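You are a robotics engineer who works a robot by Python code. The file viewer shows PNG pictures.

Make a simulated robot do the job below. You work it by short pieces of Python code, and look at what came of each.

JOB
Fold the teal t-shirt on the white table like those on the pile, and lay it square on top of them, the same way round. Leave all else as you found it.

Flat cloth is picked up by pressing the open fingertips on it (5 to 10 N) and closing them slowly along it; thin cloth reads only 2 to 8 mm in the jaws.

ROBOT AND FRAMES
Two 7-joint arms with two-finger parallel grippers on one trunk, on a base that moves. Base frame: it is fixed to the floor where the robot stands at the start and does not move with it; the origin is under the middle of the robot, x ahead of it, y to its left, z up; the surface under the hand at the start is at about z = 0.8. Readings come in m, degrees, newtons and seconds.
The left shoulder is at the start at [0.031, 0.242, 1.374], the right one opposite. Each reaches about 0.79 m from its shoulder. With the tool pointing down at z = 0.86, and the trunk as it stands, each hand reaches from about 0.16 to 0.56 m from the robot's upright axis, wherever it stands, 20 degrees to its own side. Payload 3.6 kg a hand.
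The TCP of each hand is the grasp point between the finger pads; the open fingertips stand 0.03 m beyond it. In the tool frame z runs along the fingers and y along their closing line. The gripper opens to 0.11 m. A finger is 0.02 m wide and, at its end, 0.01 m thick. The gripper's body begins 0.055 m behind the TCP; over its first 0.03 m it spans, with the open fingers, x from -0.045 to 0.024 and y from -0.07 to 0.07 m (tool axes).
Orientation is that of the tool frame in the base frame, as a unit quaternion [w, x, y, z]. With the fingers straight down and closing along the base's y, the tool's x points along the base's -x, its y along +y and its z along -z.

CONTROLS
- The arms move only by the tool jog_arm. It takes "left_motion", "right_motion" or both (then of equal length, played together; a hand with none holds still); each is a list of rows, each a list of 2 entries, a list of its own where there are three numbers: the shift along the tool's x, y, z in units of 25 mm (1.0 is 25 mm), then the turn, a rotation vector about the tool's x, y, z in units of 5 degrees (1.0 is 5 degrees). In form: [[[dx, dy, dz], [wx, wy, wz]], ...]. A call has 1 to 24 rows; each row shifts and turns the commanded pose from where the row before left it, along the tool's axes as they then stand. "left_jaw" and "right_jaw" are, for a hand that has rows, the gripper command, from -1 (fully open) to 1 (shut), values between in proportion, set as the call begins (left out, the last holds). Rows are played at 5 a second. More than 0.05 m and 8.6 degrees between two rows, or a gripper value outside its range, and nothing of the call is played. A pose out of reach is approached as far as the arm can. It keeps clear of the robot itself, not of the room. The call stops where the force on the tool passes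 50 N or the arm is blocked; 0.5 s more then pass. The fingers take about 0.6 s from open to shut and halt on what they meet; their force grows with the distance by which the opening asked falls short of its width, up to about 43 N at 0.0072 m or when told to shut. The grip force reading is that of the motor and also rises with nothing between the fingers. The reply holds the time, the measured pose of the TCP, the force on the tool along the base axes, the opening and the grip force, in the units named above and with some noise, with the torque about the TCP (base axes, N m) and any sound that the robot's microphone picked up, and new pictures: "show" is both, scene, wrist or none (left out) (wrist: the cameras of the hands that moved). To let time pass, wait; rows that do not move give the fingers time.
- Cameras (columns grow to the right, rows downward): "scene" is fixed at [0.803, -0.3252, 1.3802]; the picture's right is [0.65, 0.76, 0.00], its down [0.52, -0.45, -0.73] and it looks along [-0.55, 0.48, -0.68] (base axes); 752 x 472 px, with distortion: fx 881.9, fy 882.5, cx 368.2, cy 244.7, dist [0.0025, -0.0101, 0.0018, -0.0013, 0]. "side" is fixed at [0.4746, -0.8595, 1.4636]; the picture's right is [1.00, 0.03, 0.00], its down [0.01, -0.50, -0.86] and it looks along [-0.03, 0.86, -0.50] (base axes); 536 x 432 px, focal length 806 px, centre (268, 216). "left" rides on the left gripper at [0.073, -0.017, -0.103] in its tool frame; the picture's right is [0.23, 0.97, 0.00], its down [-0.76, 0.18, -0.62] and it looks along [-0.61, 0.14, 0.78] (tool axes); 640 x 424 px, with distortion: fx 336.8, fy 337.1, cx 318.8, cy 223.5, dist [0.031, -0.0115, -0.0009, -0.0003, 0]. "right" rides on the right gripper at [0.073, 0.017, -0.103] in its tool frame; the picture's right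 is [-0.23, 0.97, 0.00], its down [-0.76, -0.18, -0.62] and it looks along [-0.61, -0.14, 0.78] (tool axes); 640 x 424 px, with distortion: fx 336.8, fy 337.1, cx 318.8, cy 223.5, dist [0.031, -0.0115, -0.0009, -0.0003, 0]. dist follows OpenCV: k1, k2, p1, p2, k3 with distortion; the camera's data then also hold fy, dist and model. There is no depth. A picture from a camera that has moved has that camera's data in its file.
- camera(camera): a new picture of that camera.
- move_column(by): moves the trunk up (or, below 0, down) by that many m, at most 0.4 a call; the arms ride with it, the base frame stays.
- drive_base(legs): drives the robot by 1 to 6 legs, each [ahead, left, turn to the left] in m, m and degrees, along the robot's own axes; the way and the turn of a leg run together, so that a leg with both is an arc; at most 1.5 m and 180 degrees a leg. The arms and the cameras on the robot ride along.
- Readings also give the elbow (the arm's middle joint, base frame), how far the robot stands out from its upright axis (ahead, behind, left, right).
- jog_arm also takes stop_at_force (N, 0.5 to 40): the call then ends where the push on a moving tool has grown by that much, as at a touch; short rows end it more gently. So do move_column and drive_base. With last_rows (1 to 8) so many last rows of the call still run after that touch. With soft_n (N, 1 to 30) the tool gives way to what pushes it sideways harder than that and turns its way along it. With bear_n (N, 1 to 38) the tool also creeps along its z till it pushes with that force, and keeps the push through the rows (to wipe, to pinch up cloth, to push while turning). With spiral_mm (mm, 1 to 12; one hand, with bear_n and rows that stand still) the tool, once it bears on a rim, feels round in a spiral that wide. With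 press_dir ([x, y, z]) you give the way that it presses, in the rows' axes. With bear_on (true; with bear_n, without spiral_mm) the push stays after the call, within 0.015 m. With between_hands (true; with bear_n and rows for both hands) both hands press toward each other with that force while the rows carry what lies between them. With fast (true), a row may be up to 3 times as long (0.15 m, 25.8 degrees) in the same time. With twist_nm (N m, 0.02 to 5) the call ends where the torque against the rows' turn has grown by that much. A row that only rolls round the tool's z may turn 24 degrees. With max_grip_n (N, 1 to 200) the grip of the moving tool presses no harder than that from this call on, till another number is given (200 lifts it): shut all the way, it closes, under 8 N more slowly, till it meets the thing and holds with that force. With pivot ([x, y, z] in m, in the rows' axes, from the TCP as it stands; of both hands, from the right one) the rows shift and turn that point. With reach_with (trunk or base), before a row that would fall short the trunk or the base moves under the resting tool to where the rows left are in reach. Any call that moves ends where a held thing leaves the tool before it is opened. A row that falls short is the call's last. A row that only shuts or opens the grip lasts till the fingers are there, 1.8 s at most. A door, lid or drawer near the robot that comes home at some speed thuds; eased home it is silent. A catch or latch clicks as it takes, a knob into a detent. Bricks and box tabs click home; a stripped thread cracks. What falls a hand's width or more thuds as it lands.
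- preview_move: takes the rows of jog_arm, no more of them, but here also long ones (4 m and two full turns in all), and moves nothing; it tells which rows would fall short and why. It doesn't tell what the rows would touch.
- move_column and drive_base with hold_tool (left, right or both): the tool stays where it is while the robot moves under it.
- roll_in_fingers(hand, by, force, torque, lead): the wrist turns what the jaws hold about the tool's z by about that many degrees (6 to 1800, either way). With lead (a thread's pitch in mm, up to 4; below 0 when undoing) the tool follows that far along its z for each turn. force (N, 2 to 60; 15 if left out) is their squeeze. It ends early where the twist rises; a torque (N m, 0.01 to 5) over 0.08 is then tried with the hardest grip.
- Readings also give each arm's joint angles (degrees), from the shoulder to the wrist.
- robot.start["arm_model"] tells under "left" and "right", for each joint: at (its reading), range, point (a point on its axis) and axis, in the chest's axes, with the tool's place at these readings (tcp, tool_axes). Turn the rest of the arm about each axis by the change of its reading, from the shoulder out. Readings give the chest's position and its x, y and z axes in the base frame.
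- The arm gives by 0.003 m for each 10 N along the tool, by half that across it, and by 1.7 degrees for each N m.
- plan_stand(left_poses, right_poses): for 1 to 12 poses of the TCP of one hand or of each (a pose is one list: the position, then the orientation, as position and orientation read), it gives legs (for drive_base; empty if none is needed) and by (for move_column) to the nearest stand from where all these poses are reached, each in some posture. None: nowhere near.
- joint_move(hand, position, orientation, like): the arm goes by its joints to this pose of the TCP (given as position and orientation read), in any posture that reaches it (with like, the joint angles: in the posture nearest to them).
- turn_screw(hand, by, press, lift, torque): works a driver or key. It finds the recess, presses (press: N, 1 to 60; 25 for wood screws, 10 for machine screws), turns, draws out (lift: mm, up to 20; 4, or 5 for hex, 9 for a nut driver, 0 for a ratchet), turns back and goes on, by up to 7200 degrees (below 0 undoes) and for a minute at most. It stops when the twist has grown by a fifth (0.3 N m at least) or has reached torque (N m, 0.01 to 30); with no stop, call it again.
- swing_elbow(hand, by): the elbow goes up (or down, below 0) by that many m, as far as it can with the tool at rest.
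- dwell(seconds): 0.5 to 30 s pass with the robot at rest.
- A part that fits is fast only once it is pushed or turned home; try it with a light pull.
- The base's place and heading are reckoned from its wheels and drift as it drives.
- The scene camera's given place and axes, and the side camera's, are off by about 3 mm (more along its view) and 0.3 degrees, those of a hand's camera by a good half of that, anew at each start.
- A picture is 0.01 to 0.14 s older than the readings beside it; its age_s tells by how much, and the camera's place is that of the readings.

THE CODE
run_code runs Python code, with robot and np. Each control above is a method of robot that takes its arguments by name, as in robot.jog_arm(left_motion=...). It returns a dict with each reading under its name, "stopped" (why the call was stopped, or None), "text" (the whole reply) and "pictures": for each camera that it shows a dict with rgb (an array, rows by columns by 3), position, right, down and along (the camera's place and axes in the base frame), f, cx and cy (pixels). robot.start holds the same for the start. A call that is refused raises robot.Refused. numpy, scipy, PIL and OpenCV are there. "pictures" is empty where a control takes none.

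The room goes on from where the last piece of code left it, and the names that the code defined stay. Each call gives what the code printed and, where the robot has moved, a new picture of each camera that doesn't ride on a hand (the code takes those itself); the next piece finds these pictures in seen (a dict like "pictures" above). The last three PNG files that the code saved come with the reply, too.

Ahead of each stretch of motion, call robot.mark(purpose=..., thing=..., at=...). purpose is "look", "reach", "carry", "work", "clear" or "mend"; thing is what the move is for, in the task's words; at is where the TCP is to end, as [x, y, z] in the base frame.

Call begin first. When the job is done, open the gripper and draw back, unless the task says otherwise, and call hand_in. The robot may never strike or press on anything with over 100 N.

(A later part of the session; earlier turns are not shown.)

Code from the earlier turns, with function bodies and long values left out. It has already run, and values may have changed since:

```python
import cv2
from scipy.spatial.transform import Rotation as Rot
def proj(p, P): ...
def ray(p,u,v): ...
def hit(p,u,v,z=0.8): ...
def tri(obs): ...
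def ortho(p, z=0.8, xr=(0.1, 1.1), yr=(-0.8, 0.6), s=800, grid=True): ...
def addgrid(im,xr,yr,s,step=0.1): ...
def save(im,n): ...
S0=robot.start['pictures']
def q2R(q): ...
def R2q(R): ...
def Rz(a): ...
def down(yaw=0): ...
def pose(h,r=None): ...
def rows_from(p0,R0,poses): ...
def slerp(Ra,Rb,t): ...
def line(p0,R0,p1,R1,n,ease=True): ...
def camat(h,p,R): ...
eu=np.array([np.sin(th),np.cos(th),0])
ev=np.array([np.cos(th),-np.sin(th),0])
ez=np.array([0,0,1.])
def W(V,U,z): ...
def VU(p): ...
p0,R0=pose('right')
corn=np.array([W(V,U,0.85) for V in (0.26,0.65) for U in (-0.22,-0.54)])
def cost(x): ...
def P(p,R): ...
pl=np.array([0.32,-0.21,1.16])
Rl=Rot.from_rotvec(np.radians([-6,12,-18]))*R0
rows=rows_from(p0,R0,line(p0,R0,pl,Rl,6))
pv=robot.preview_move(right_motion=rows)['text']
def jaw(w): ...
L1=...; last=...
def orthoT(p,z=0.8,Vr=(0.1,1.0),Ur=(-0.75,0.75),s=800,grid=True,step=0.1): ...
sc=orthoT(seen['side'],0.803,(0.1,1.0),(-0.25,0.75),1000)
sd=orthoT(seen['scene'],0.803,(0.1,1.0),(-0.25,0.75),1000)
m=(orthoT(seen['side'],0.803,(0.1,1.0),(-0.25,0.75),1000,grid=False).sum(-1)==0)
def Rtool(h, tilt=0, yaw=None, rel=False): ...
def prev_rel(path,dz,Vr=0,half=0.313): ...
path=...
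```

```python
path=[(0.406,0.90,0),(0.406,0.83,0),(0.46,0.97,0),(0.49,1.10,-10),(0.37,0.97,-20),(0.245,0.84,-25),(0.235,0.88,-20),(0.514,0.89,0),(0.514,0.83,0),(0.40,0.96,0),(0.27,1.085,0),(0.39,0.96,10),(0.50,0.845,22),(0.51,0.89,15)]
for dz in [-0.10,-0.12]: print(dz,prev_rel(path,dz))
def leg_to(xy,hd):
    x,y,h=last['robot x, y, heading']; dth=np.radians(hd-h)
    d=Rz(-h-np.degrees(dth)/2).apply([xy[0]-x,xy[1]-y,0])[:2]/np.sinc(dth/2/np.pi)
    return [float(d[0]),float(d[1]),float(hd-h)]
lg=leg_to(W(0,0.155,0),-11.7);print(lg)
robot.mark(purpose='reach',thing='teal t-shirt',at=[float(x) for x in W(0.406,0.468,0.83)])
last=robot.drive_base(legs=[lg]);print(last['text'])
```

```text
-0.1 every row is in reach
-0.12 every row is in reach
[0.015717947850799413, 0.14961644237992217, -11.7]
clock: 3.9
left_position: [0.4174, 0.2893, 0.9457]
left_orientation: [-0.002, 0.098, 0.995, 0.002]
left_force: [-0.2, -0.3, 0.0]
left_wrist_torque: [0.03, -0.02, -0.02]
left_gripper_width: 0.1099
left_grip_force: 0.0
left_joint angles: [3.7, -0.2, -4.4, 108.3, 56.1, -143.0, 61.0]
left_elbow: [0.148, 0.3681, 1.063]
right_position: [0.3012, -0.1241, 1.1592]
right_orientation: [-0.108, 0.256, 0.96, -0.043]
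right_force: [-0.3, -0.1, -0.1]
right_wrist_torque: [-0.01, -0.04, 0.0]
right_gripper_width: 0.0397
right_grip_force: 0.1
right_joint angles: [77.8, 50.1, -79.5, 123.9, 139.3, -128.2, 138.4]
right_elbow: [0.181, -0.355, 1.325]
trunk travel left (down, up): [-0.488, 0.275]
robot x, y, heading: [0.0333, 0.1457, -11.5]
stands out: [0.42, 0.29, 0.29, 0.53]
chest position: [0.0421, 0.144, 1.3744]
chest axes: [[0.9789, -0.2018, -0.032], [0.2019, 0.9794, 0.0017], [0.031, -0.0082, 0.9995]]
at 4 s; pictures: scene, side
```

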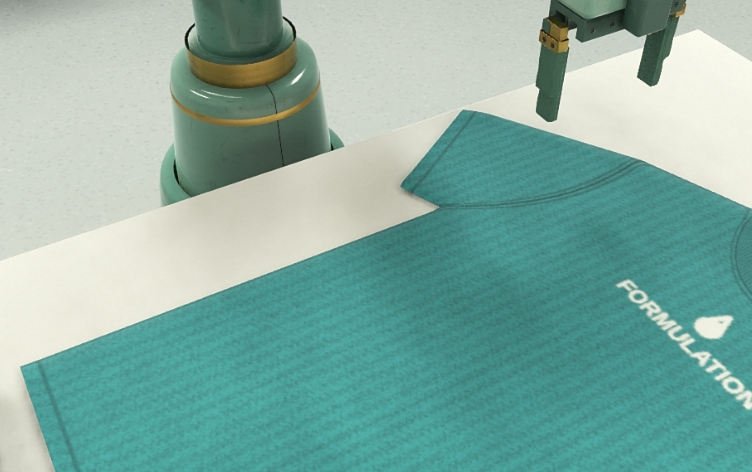

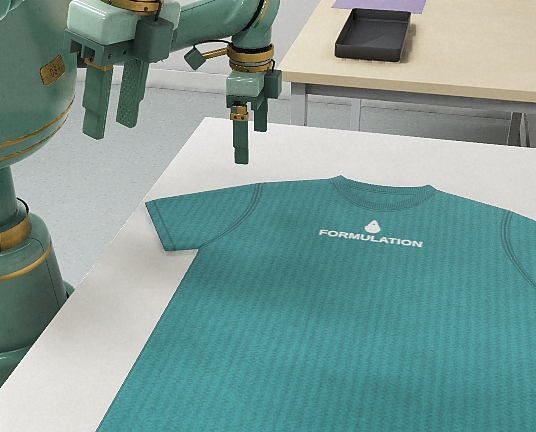

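```python
def check_rows(rows):
    a=np.array(rows); return round(float(np.linalg.norm(a[:,0],axis=1).max()*0.025),3), round(float(np.linalg.norm(a[:,1],axis=1).max()*5),1)
def brief(r):
    print('t',r['clock'],'stopped:',r['stopped'])
    for h in ['left','right']:
        print(h,np.round(VU(r[h+'_position']),4),'F',np.round(VU(r[h+'_force']),1),'w',r[h+'_gripper_width'],'g',r[h+'_grip_force'],'j',r[h+'_joint angles'],'elb',np.round(VU(r[h+'_elbow']),2))
def play(paths,preview=True,**kw):
    global last
    m={}
    for h,ps in paths.items():
        p0,R0=pose(h); m[h+'_motion']=rows_from(p0,R0,ps); print(h,len(ps),check_rows(m[h+'_motion']))
    if preview:
        pv=robot.preview_move(**m)['text']
        if 'every row' not in pv:
            print(pv); return None
    last=robot.jog_arm(**m,**kw); brief(last); return last
def goto(tg,n,**kw):
    return play({h:line(*pose(h),p,R,n) for h,(p,R) in tg.items()},**kw)
def wrist():
    return {h:robot.camera(camera=h)['pictures'][h] for h in ['left','right']}
def fixed():
    return {h:robot.camera(camera=h)['pictures'][h] for h in ['scene','side']}
r=goto({'left':(W(0.406,0.468,0.975),Rtool('left')),'right':(W(0.406,-0.158,0.975),Rtool('right'))},17,left_jaw=jaw(0.05),right_jaw=jaw(0.05))
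H1=wrist()
save(np.hstack([H1['left']['rgb'],H1['right']['rgb']]),'a.png')
save(np.hstack([orthoT(H1['left'],0.803,(0.15,0.7),(0.15,0.6),1200,step=0.05),orthoT(H1['right'],0.803,(0.15,0.7),(-0.3,0.15),1200,step=0.05)]),'b.png')
```

```text
left 17 (0.009, 6.8)
right 17 (0.017, 8.2)
t 7.9 stopped: None
left [0.406  0.4693 0.9744] F [-0.3 -0.2 -0.2] w 0.0502 g 0.1 j [15.9, 25.8, -10.7, 98.6, 79.9, -135.9, -24.9] elb [0.13 0.52 1.11]
right [ 0.4064 -0.1569  0.9754] F [-0.1 -0.   0.2] w 0.0496 g 0.0 j [29.7, 46.8, -42.7, 99.2, 87.7, -109.8, -19.4] elb [ 0.16 -0.3   1.18]
at 8 s; pictures: scene, side, a.png, b.png
```

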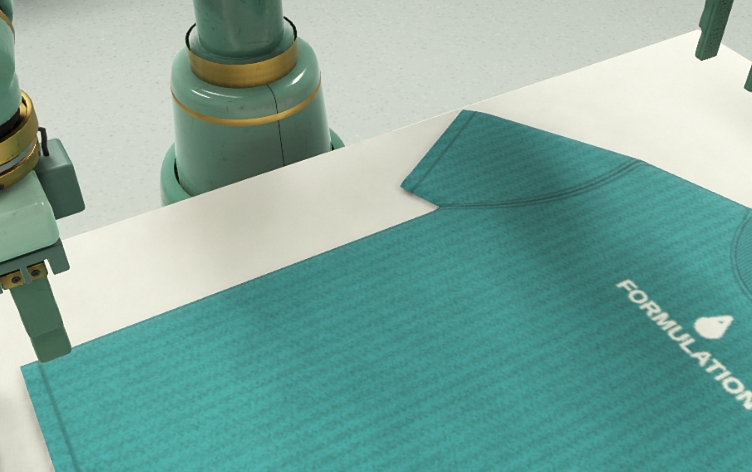

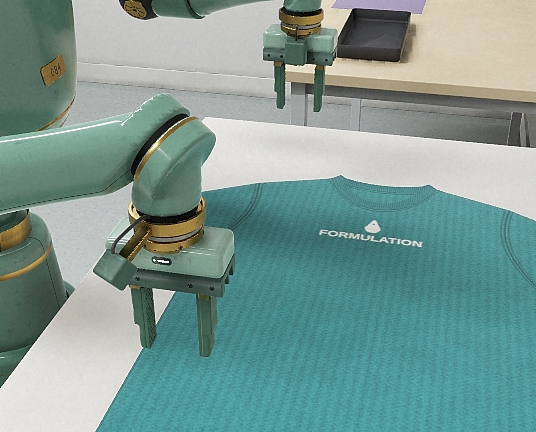

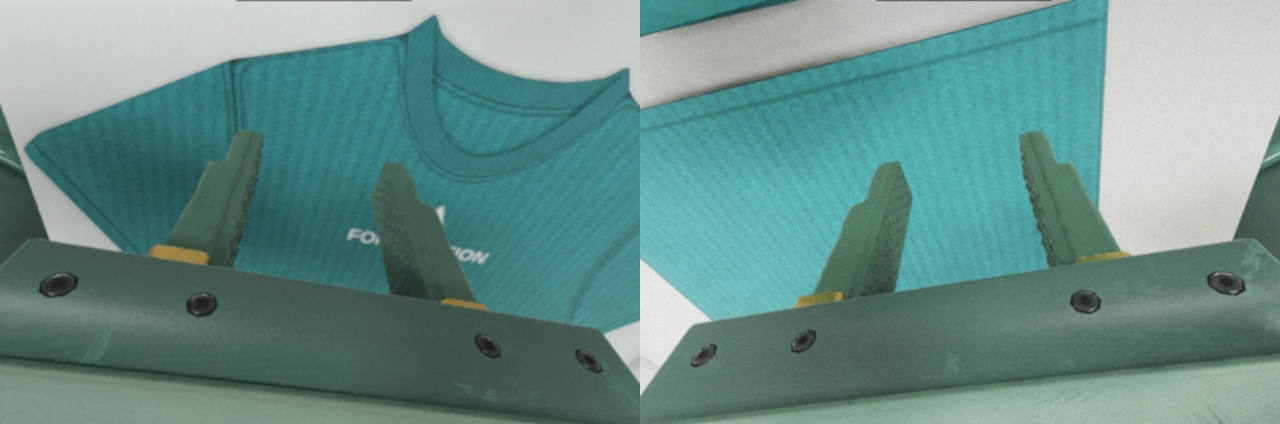

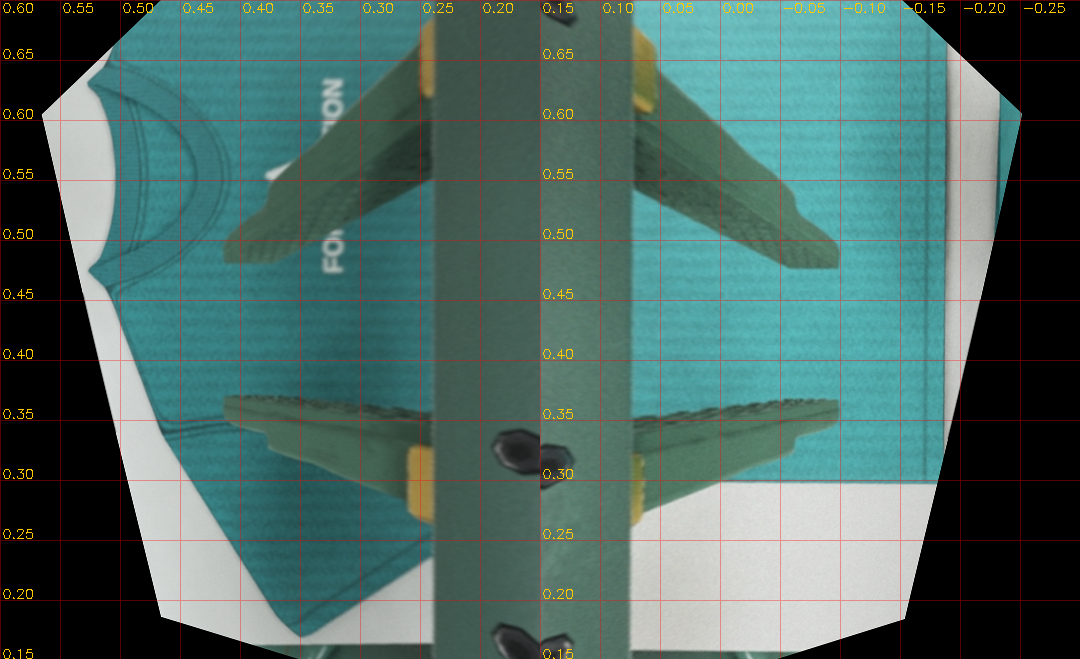

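```python
save(cv2.resize(H1['left']['rgb'][0:210,360:640],None,fx=4,fy=4,interpolation=cv2.INTER_CUBIC),'a.png')
save(cv2.resize(H1['right']['rgb'][0:160,0:480],None,fx=3,fy=3,interpolation=cv2.INTER_CUBIC),'b.png')
a=cv2.resize(S0['scene']['rgb'][100:240,380:520],None,fx=5,fy=5,interpolation=cv2.INTER_CUBIC)
b=cv2.resize(S0['scene']['rgb'][332:472,0:140],None,fx=5,fy=5,interpolation=cv2.INTER_CUBIC)
save(np.hstack([a,b]),'c.png')
```

```text
at 8 s; pictures: a.png, b.png, c.png
```

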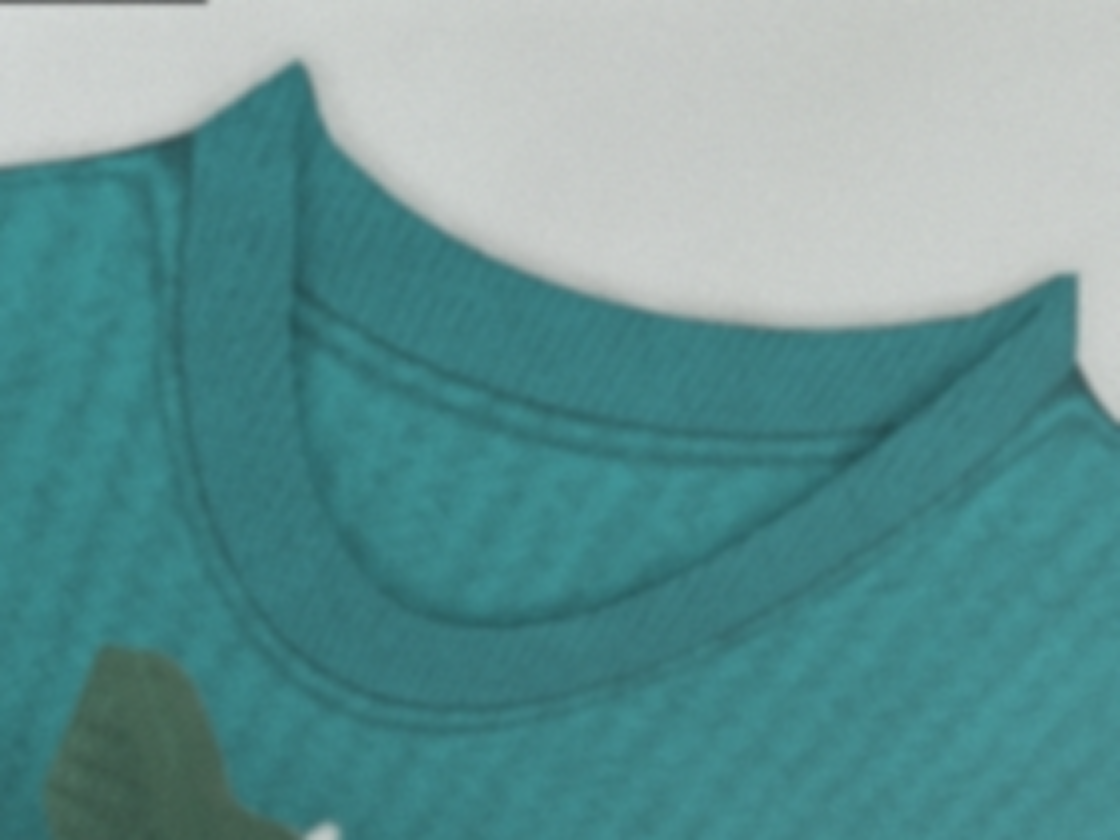

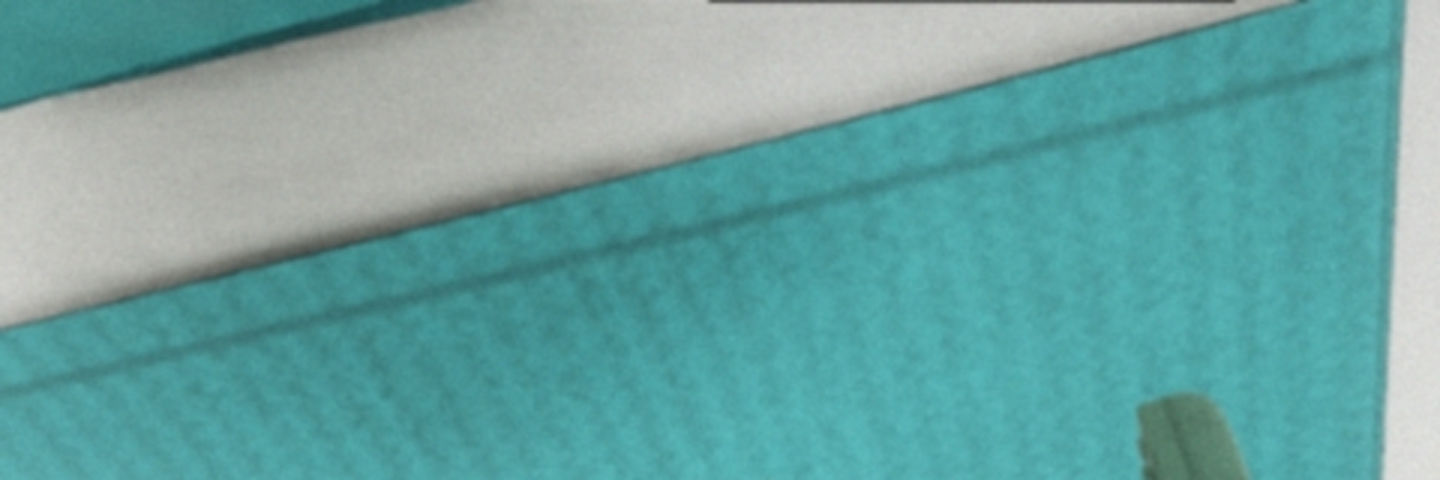

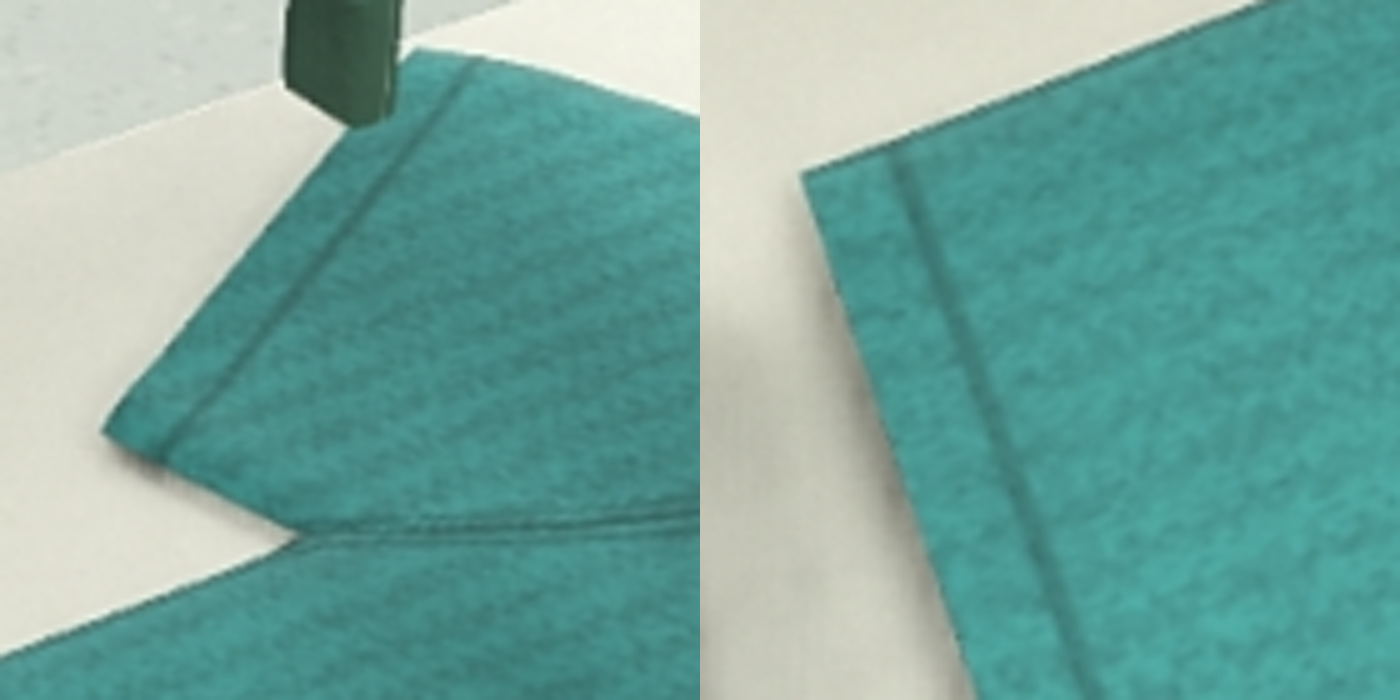

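```python
robot.mark(purpose='reach',thing='teal t-shirt, near fold line at shoulder and hem',at=[float(x) for x in W(0.411,0.464,0.832)])
last=robot.move_column(by=-0.11);brief(last)
r=goto({'left':(W(0.411,0.464,0.842),Rtool('left')),'right':(W(0.404,-0.164,0.842),Rtool('right'))},3,stop_at_force=5)
Z=[[[0,0,0],[0,0,0]]]
last=robot.jog_arm(left_motion=Z*6,right_motion=Z*6,bear_n=7);print(last['text']);brief(last)
H=wrist();save(np.hstack([H['left']['rgb'],H['right']['rgb']]),'a.png')
```

```text
t 9.8 stopped: None
left [0.4056 0.4697 0.8654] F [0.4 0.1 0. ] w 0.0502 g 0.0 j [29.7, 50.4, -41.8, 103.4, 88.0, -107.9, -19.1] elb [0.16 0.62 1.08]
right [ 0.4065 -0.1567  0.8667] F [ 0.1  0.  -0.2] w 0.0496 g 0.0 j [40.0, 54.6, -56.8, 104.0, 89.1, -99.8, -16.7] elb [ 0.18 -0.33  1.11]
left 3 (0.01, 0.2)
right 3 (0.011, 0.0)
t 11.4 stopped: None
left [0.4107 0.4644 0.8408] F [-0.1  0.1  0.3] w 0.0502 g 0.0 j [29.1, 47.3, -42.6, 99.3, 83.6, -105.2, -22.2] elb [0.16 0.61 1.06]
right [ 0.404  -0.1629  0.8407] F [0.  0.  0.2] w 0.0496 g 0.0 j [37.4, 53.6, -56.9, 100.8, 85.4, -95.6, -20.5] elb [ 0.17 -0.33  1.1 ]
clock: 12.8
left_position: [0.4966, 0.3708, 0.8328]
left_orientation: [0.002, 0.777, 0.629, 0.002]
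left_force: [-1.2, 1.0, 9.2]
left_mean force: [0.09, 0.04, 2.59]
left_wrist_torque: [-0.01, -0.03, -0.01]
left_gripper_width: 0.0502
left_grip_force: 0.2
left_joint angles: [28.5, 46.5, -42.7, 97.9, 82.0, -103.6, -23.7]
left_elbow: [0.2811, 0.561, 1.0621]
right_position: [0.3625, -0.2417, 0.8334]
right_orientation: [0.0, -0.631, 0.776, 0.001]
right_force: [-0.2, 0.2, 5.8]
right_mean force: [-0.31, 0.02, 2.88]
right_wrist_torque: [0.0, 0.02, 0.0]
right_gripper_width: 0.0496
right_grip_force: 0.1
right_joint angles: [36.8, 53.0, -57.0, 99.4, 84.3, -94.4, -21.6]
right_elbow: [0.1049, -0.3528, 1.095]
left joints allow a turn about the tool's z of: [150.0, -200.0]
right joints allow a turn about the tool's z of: [190.0, -150.0]
trunk travel left (down, up): [-0.378, 0.385]
robot x, y, heading: [0.0332, 0.1454, -11.5]
stands out: [0.47, 0.29, 0.53, 0.55]
chest position: [0.0607, 0.142, 1.2645]
chest axes: [[0.9759, -0.2004, -0.0862], [0.2012, 0.9796, 0.0001], [0.0845, -0.0174, 0.9963]]
t 12.8 stopped: None
left [0.4111 0.4638 0.8328] F [-1.4  0.7  9.2] w 0.0502 g 0.2 j [28.5, 46.5, -42.7, 97.9, 82.0, -103.6, -23.7] elb [0.16 0.61 1.06]
right [ 0.404  -0.1632  0.8334] F [-0.2  0.2  5.8] w 0.0496 g 0.1 j [36.8, 53.0, -57.0, 99.4, 84.3, -94.4, -21.6] elb [ 0.17 -0.32  1.1 ]
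at 13 s; pictures: scene, side, a.png
```

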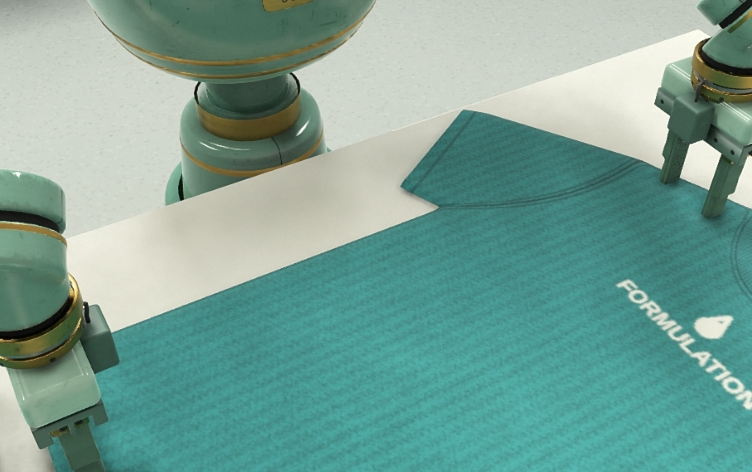

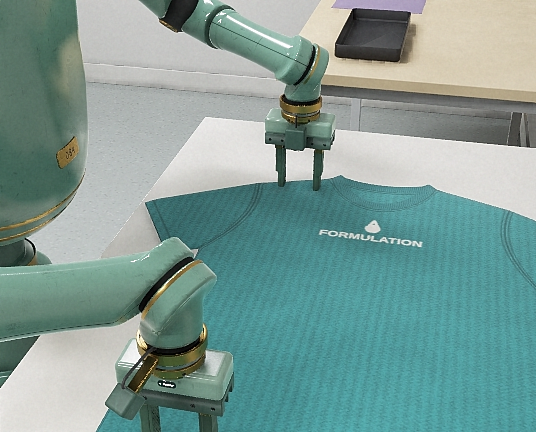

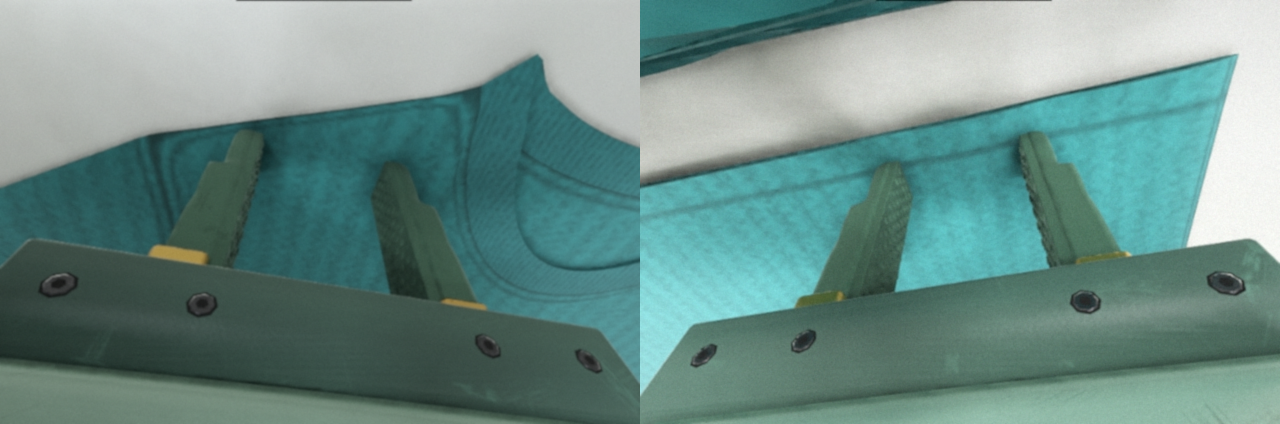

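```python
robot.mark(purpose='work',thing='teal t-shirt, pinch the near fold line',at=[float(x) for x in W(0.411,0.464,0.833)])
last=robot.jog_arm(left_motion=Z*10,right_motion=Z*10,bear_n=7,left_jaw=1,right_jaw=1,max_grip_n=7.5);brief(last)
H=wrist();save(np.hstack([H['left']['rgb'],H['right']['rgb']]),'a.png')
```

```text
t 18.2 stopped: None
left [0.411  0.4635 0.833 ] F [ 0.5 -0.6  5.3] w 0.0043 g 10.2 j [28.7, 46.6, -42.9, 98.0, 82.2, -103.7, -23.3] elb [0.16 0.61 1.06]
right [ 0.4043 -0.1629  0.8334] F [-0.8  0.4  7.9] w 0.0041 g 10.9 j [37.0, 53.0, -57.1, 99.4, 84.3, -94.5, -21.9] elb [ 0.18 -0.32  1.09]
at 18 s; pictures: scene, side, a.png
```

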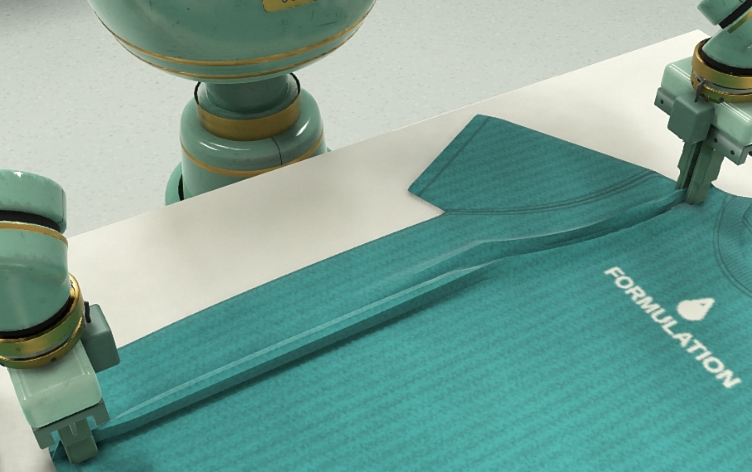

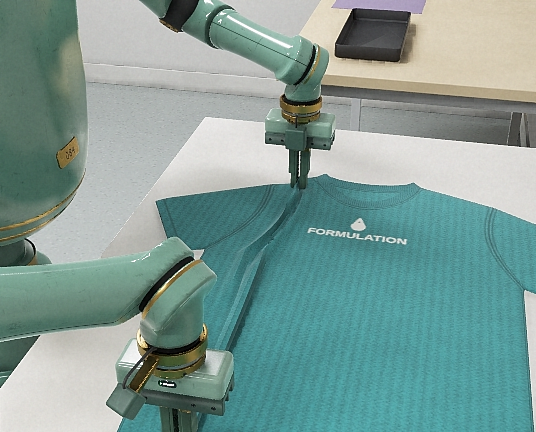

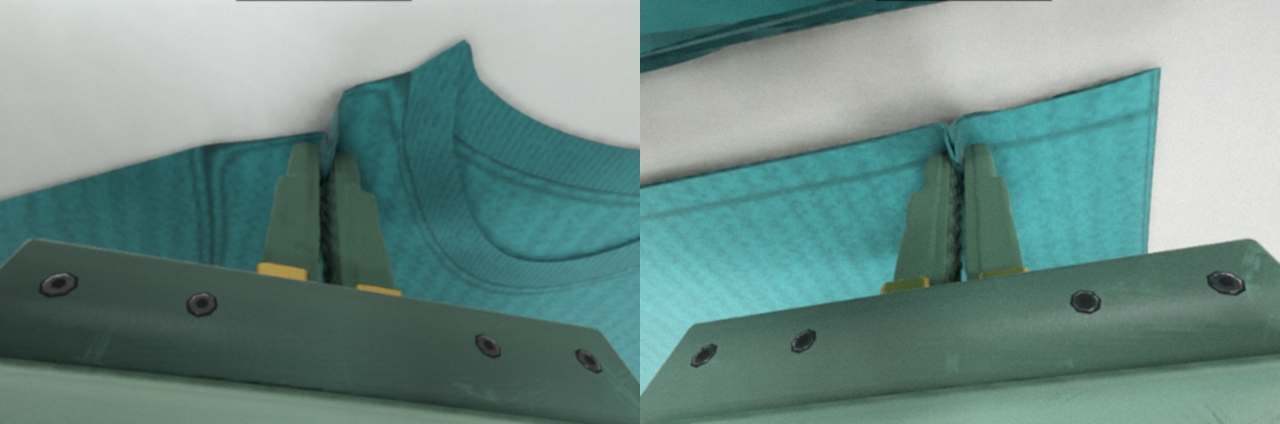

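```python
robot.mark(purpose='work',thing='teal t-shirt, lift the near side to fold it under',at=[float(x) for x in W(0.524,0.466,1.075)])
pa={}
for h,V,U in [('left',0.524,0.4655),('right',0.517,-0.165)]:
    p,R=pose(h); pa[h]=[(p,R)]+line(p,R,W(V,U,1.075),Rtool(h,-10),14)
r=play(pa,left_jaw=1,right_jaw=1,max_grip_n=30)
H=wrist();save(np.hstack([H['left']['rgb'],H['right']['rgb']]),'a.png')
```

```text
left 15 (0.024, 0.9)
right 15 (0.024, 0.9)
t 22.4 stopped: None
left [0.5248 0.4642 1.0715] F [ 0.1 -1.  -0.9] w 0.0038 g 23.3 j [63.8, 46.1, -45.3, 95.5, 111.0, -131.2, -7.5] elb [0.26 0.6  1.16]
right [ 0.5156 -0.1662  1.0727] F [ 0.2  1.  -0.5] w 0.0035 g 22.9 j [69.2, 52.1, -54.8, 98.3, 111.4, -121.7, -10.0] elb [ 0.25 -0.32  1.19]
at 23 s; pictures: scene, side, a.png
```

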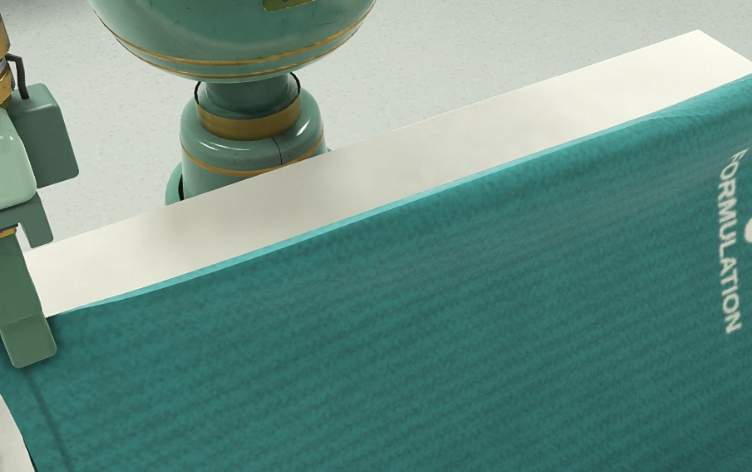

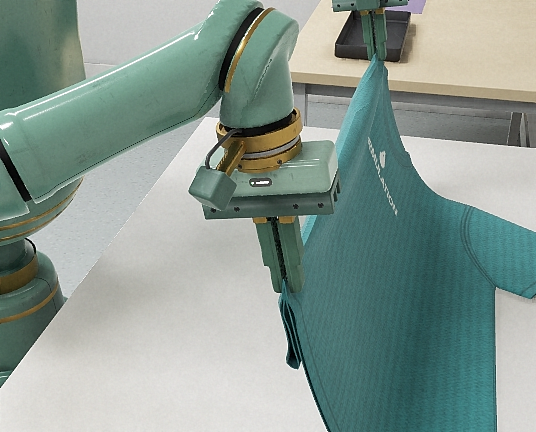

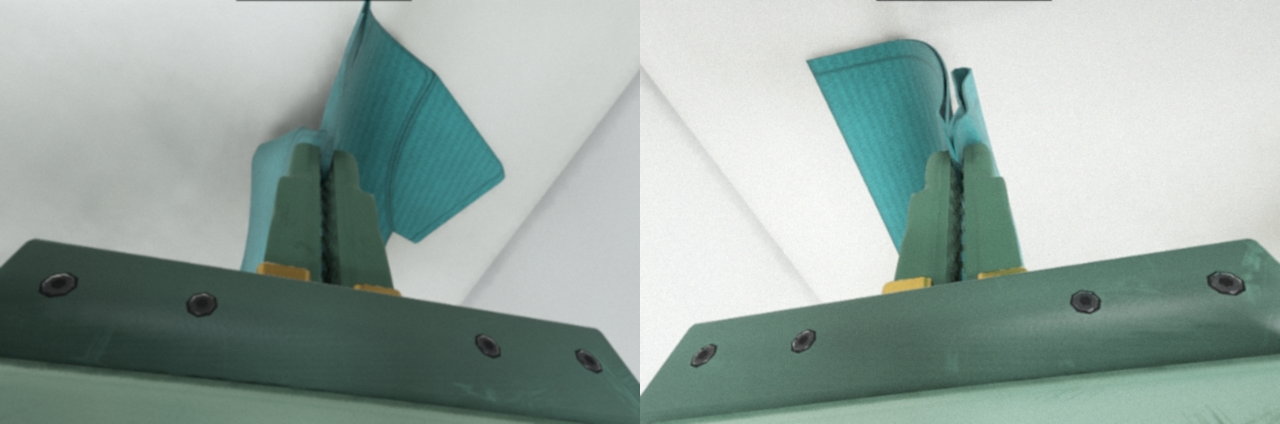

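```python
def hitU(p,u,v,U):
    d=ray(p,u,v); return VU(p['position']+d*(U-p['position']@eu)/(d@eu))
print(VU(H['left']['position']))
for uv in [(255,150),(275,137),(300,129),(245,270)]:
    print(uv,[np.round(hitU(H['left'],*uv,U),3) for U in (0.44,0.40,0.35,0.3)])
print('far hem corner',VU(hit(H['right'],807-640,60,0.803)),'far armpit',VU(hit(H['left'],393,232,0.803)),VU(hit(seen['side'],496,289,0.803)),VU(hit(seen['side'],496,430,0.803)))
a=cv2.resize(H['left']['rgb'][0:290,200:520],None,fx=3,fy=3,interpolation=cv2.INTER_CUBIC)
b=cv2.resize(H['right']['rgb'][0:290,230:420],None,fx=3,fy=3,interpolation=cv2.INTER_CUBIC)
save(np.hstack([a,b]),'a.png')
save(cv2.resize(seen['side']['rgb'][30:432,250:536],None,fx=3,fy=3,interpolation=cv2.INTER_CUBIC),'b.png')
```

```text
[0.49121906 0.5364591  1.1711    ]
(255, 150) [array([0.506, 0.44 , 0.984]), array([0.512, 0.4  , 0.907]), array([0.52, 0.35, 0.81]), array([0.528, 0.3  , 0.713])]
(275, 137) [array([0.52 , 0.44 , 0.963]), array([0.531, 0.4  , 0.876]), array([0.546, 0.35 , 0.768]), array([0.561, 0.3  , 0.66 ])]
(300, 129) [array([0.539, 0.44 , 0.944]), array([0.559, 0.4  , 0.85 ]), array([0.583, 0.35 , 0.732]), array([0.608, 0.3  , 0.614])]
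(245, 270) [array([0.5  , 0.44 , 1.082]), array([0.504, 0.4  , 1.044]), array([0.508, 0.35 , 0.998]), array([0.513, 0.3  , 0.952])]
far hem corner [ 0.73378251 -0.18587521  0.803     ] far armpit [0.74507559 0.23538759 0.803     ] [0.73681158 0.23117354 0.803     ] [ 0.73503139 -0.04721365  0.803     ]
at 23 s; pictures: a.png, b.png
```

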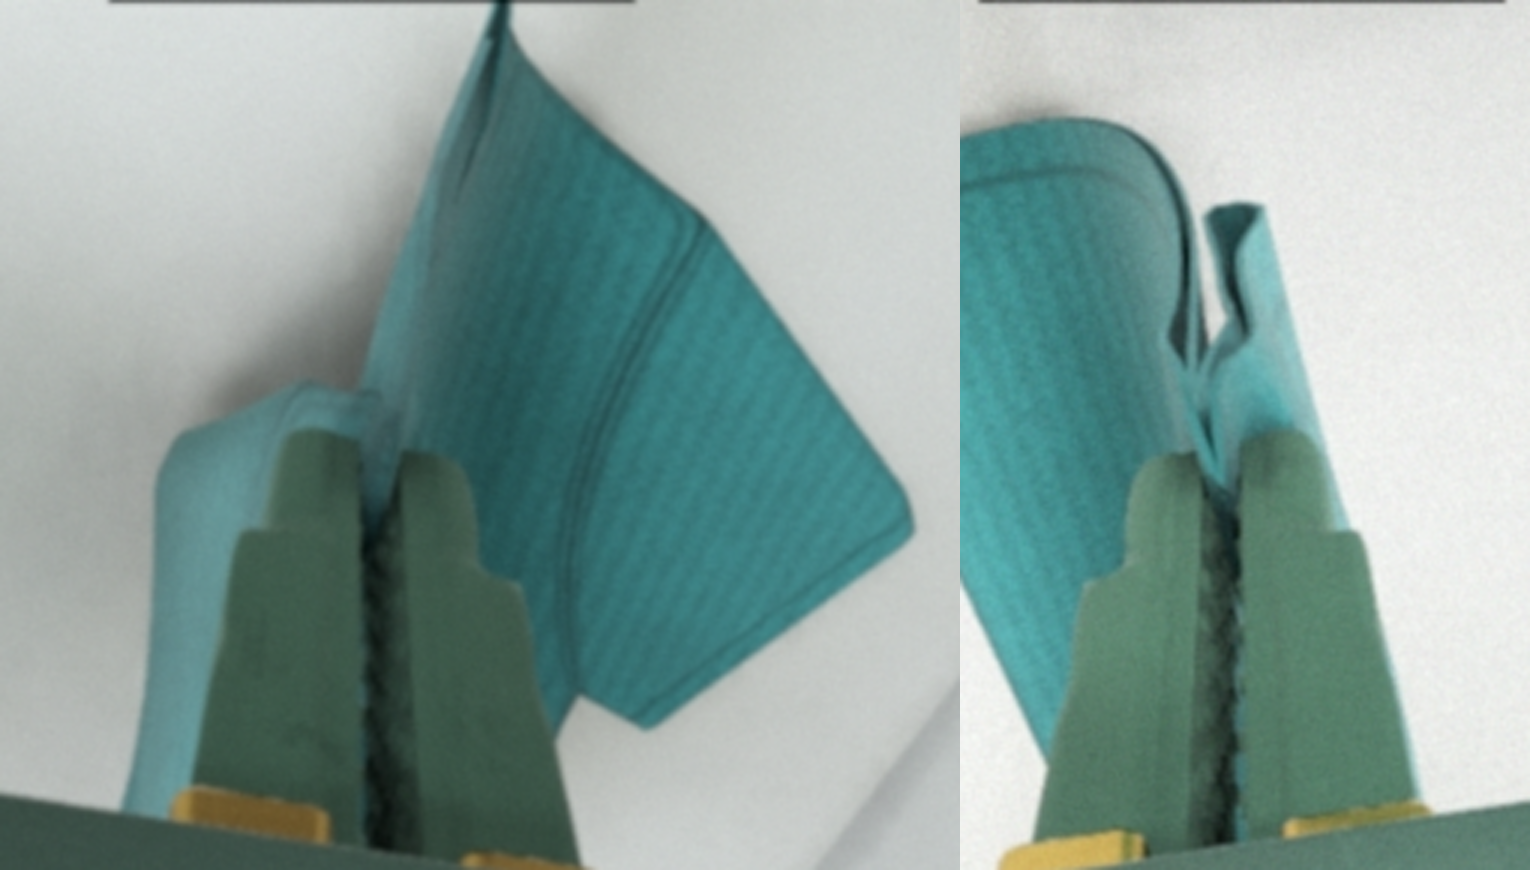

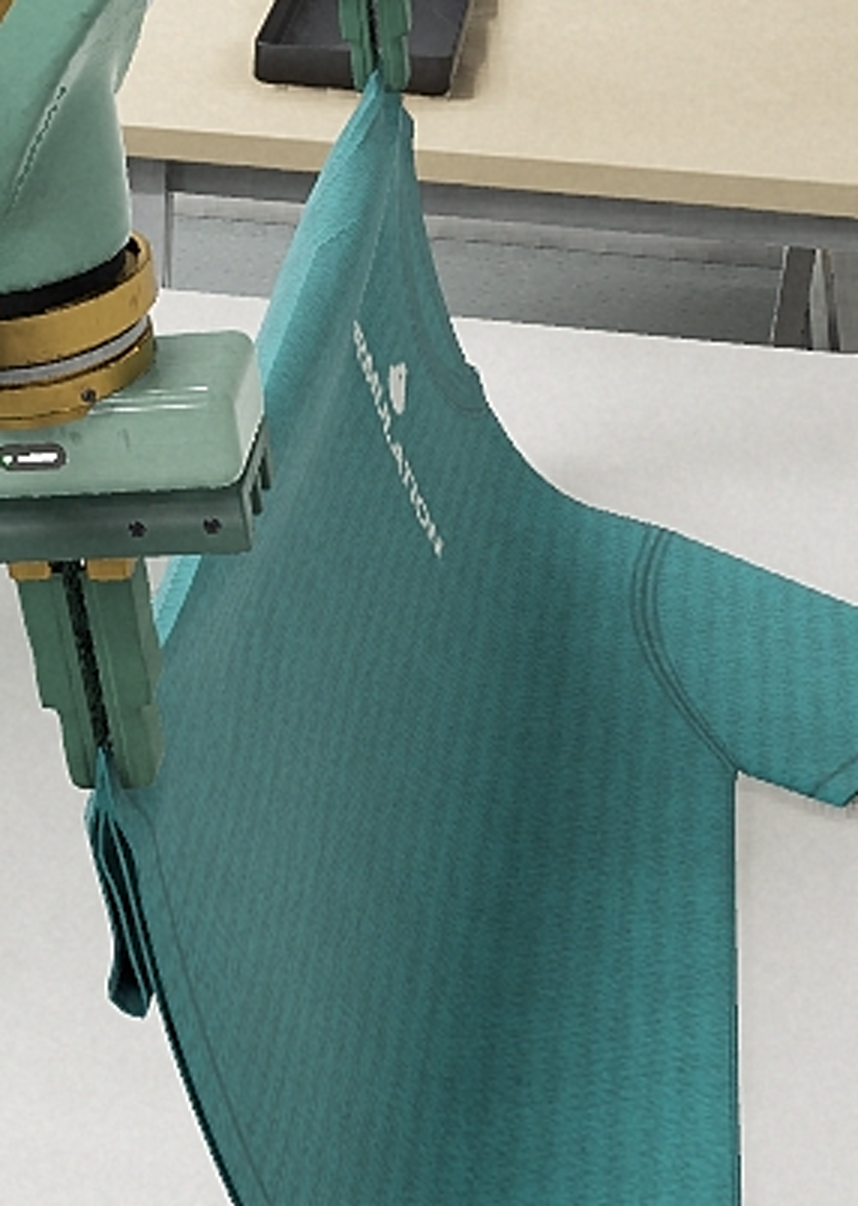

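```python
robot.mark(purpose='work',thing='teal t-shirt, lay the near side under',at=[float(x) for x in W(0.249,0.466,0.845)])
pa={}
for h,V,U in [('left',0.249,0.4655),('right',0.242,-0.166)]:
    p,R=pose(h); pa[h]=line(p,R,W(V,U,0.845),Rtool(h,-25),20)
r=play(pa)
H=wrist();save(np.hstack([H['left']['rgb'],H['right']['rgb']]),'a.png')
```

```text
left 20 (0.023, 1.0)
right 20 (0.023, 1.0)
t 27.3 stopped: None
left [0.2496 0.4633 0.8442] F [ 0.7 -0.1  0.2] w 0.0038 g 23.5 j [-14.2, 71.8, -40.0, 135.4, 23.9, -68.5, 2.4] elb [0.03 0.68 1.15]
right [ 0.2417 -0.1642  0.8445] F [0.5 0.  0.1] w 0.0035 g 23.0 j [5.5, 78.1, -64.4, 136.0, 19.0, -66.1, 12.7] elb [ 0.07 -0.39  1.17]
at 27 s; pictures: scene, side, a.png
```

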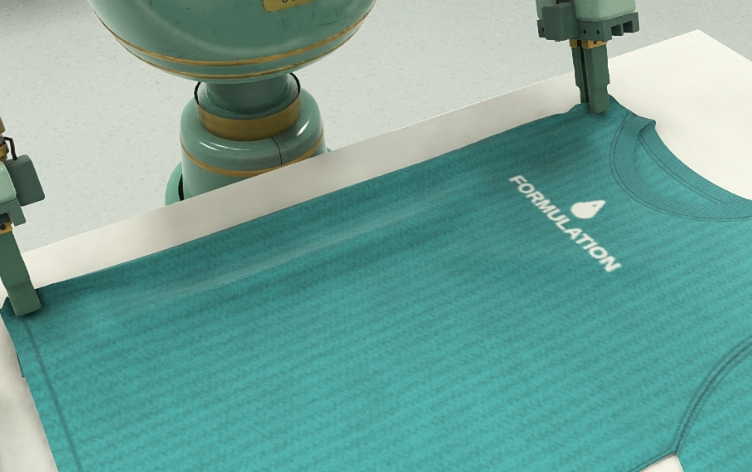

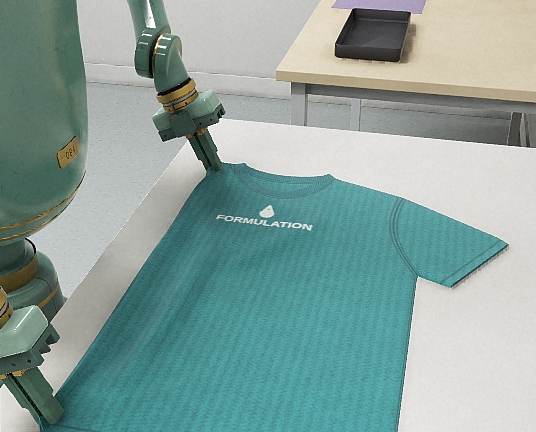

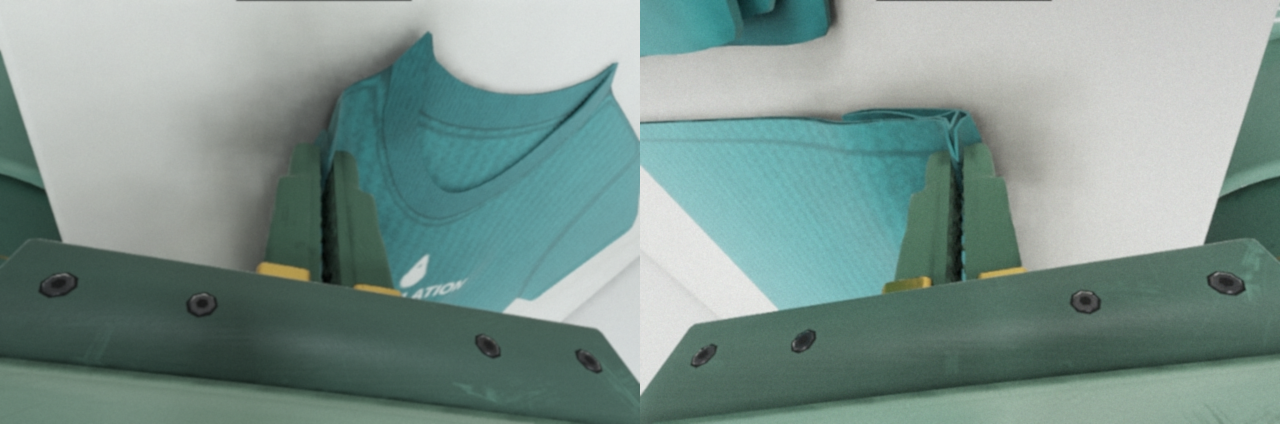

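```python
robot.mark(purpose='clear',thing='teal t-shirt',at=[float(x) for x in W(0.235,0.464,0.895)])
pa={}
for h in ['left','right']:
    p,R=pose(h)
    pa[h]=[(p,R),(p+W(-0.002,0,0.002),R),(p+W(-0.008,0,0.008),R),(p+W(-0.014,0,0.02),R),(p+W(-0.016,0,0.035),Rtool(h,-22)),(p+W(-0.012,0,0.05),Rtool(h,-18))]
r=play(pa,left_jaw=jaw(0.026),right_jaw=jaw(0.026))
H=wrist();save(np.hstack([H['left']['rgb'],H['right']['rgb']]),'a.png')
def mosaic(z=0.805,Vr=(0.1,0.85),Ur=(-0.25,0.65),s=1200,F=None):
    F=F or fixed()
    a=orthoT(F['scene'],z,Vr,Ur,s,grid=False); b=orthoT(F['side'],z,Vr,Ur,s,grid=False)
    m=a.sum(-1)==0; a[m]=b[m]; return addgrid(a,Vr,Ur,s,0.05)
save(mosaic(),'b.png')
```

```text
left 6 (0.016, 4.0)
right 6 (0.016, 4.0)
left hand would fall short: row 6 (row 6: joint 4 at its end (1 is at the shoulder); short by 0.009 m and 2.0 degrees; the last pose is in reach with the trunk moved by 0.05 m; with reach_with the robot looks for a place from which the rows are in reach)
right hand would fall short: row 6 (row 6: joint 4 at its end (1 is at the shoulder); short by 0.015 m and 4.0 degrees; the last pose is in reach with the trunk moved by 0.05 m; with reach_with the robot looks for a place from which the rows are in reach)
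at 27 s; pictures: scene, side, a.png, b.png
```

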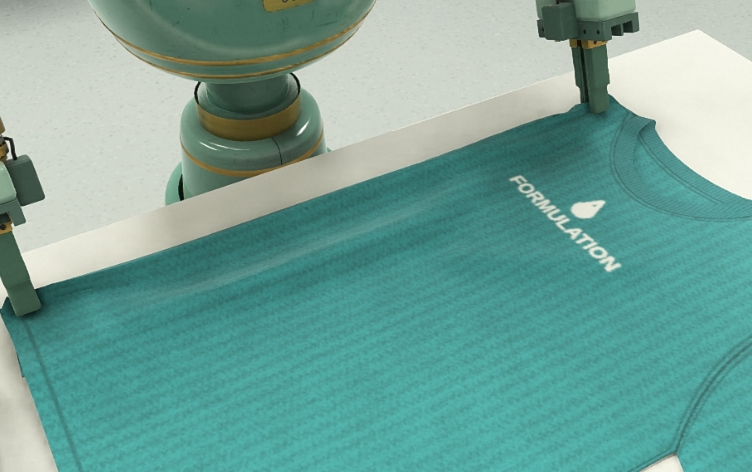

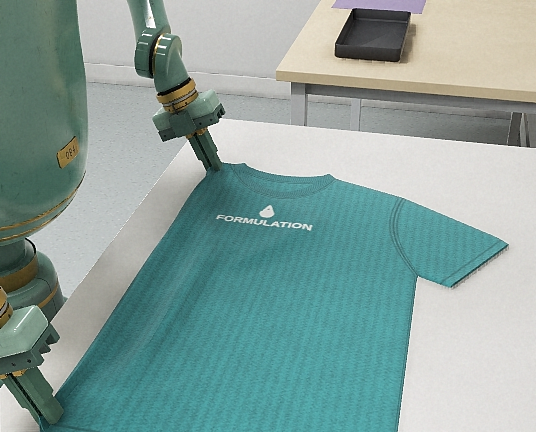

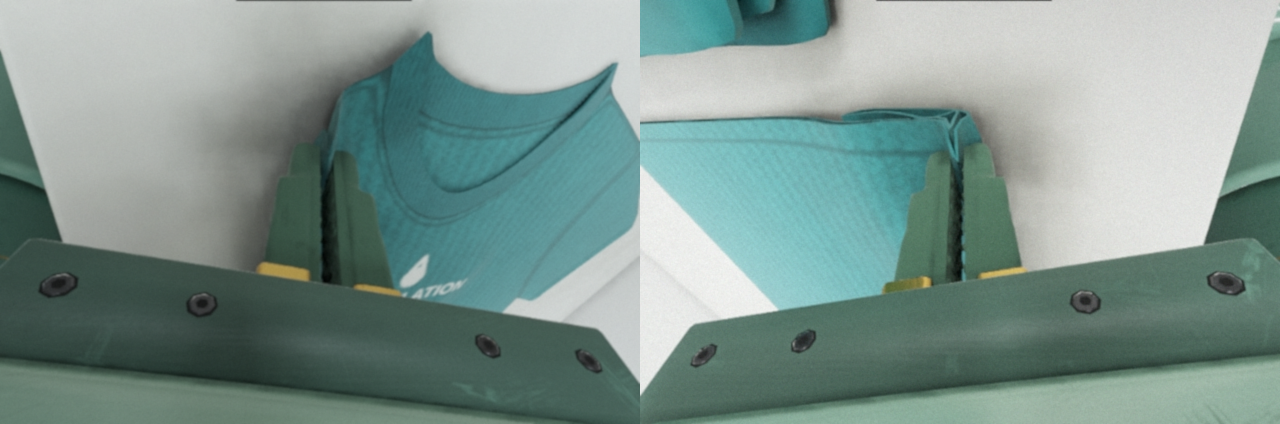

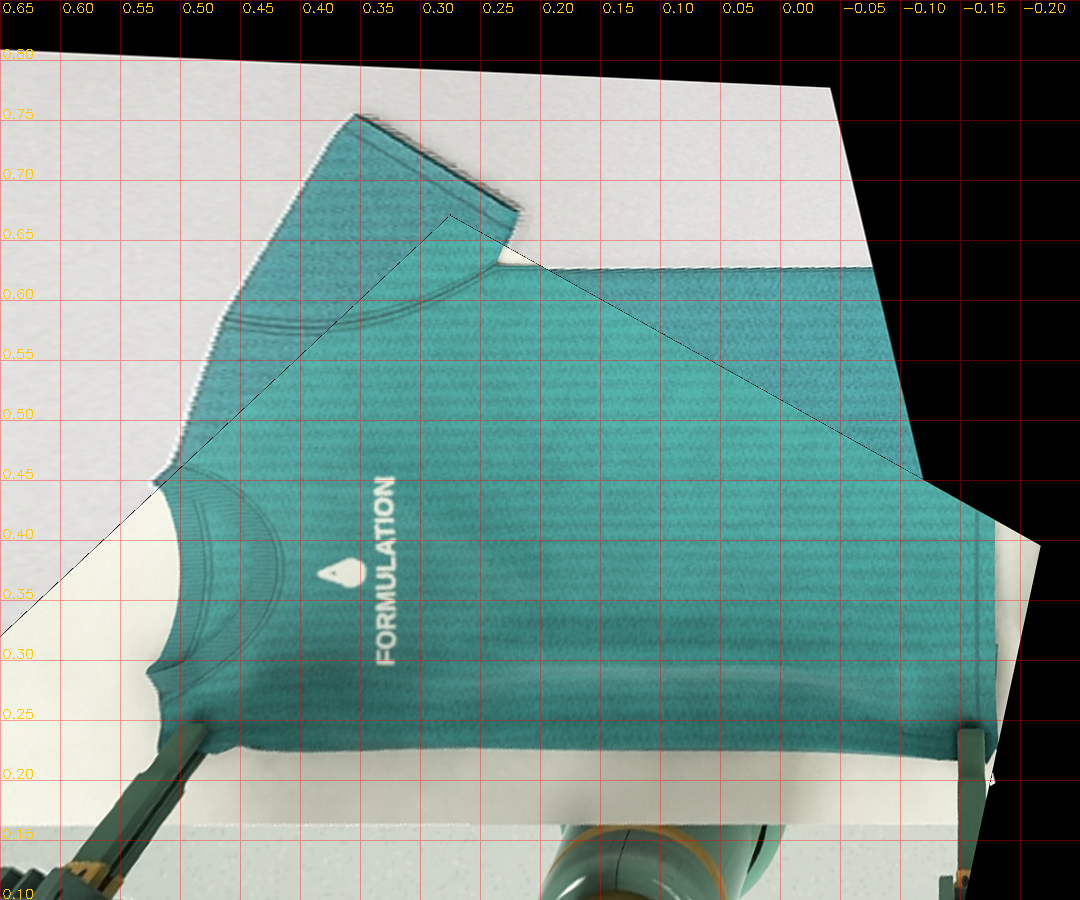

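```python
pa={}
for h in ['left','right']:
    p,R=pose(h)
    pa[h]=[(p,R),(p+W(-0.002,0,0.002),R),(p+W(-0.007,0,0.008),Rtool(h,-23)),(p+W(-0.010,0,0.02),Rtool(h,-19)),(p+W(-0.006,0,0.035),Rtool(h,-14)),(p+W(0.004,0,0.05),Rtool(h,-9))]
r=play(pa,left_jaw=jaw(0.026),right_jaw=jaw(0.026))
H=wrist();save(np.hstack([H['left']['rgb'],H['right']['rgb']]),'a.png')
save(mosaic(),'b.png')
```

```text
left 6 (0.018, 5.0)
right 6 (0.018, 5.0)
t 29.6 stopped: None
left [0.253  0.4635 0.8937] F [-0.   0.2 -0.2] w 0.0258 g 0.1 j [-0.8, 75.4, -36.8, 140.5, 63.2, -86.2, -3.0] elb [0.06 0.69 1.17]
right [ 0.2462 -0.1639  0.8944] F [ 0.1 -0.1  0.1] w 0.0255 g 0.1 j [17.4, 81.0, -58.5, 141.2, 60.2, -79.6, 0.6] elb [ 0.08 -0.39  1.2 ]
at 30 s; pictures: scene, side, a.png, b.png
```

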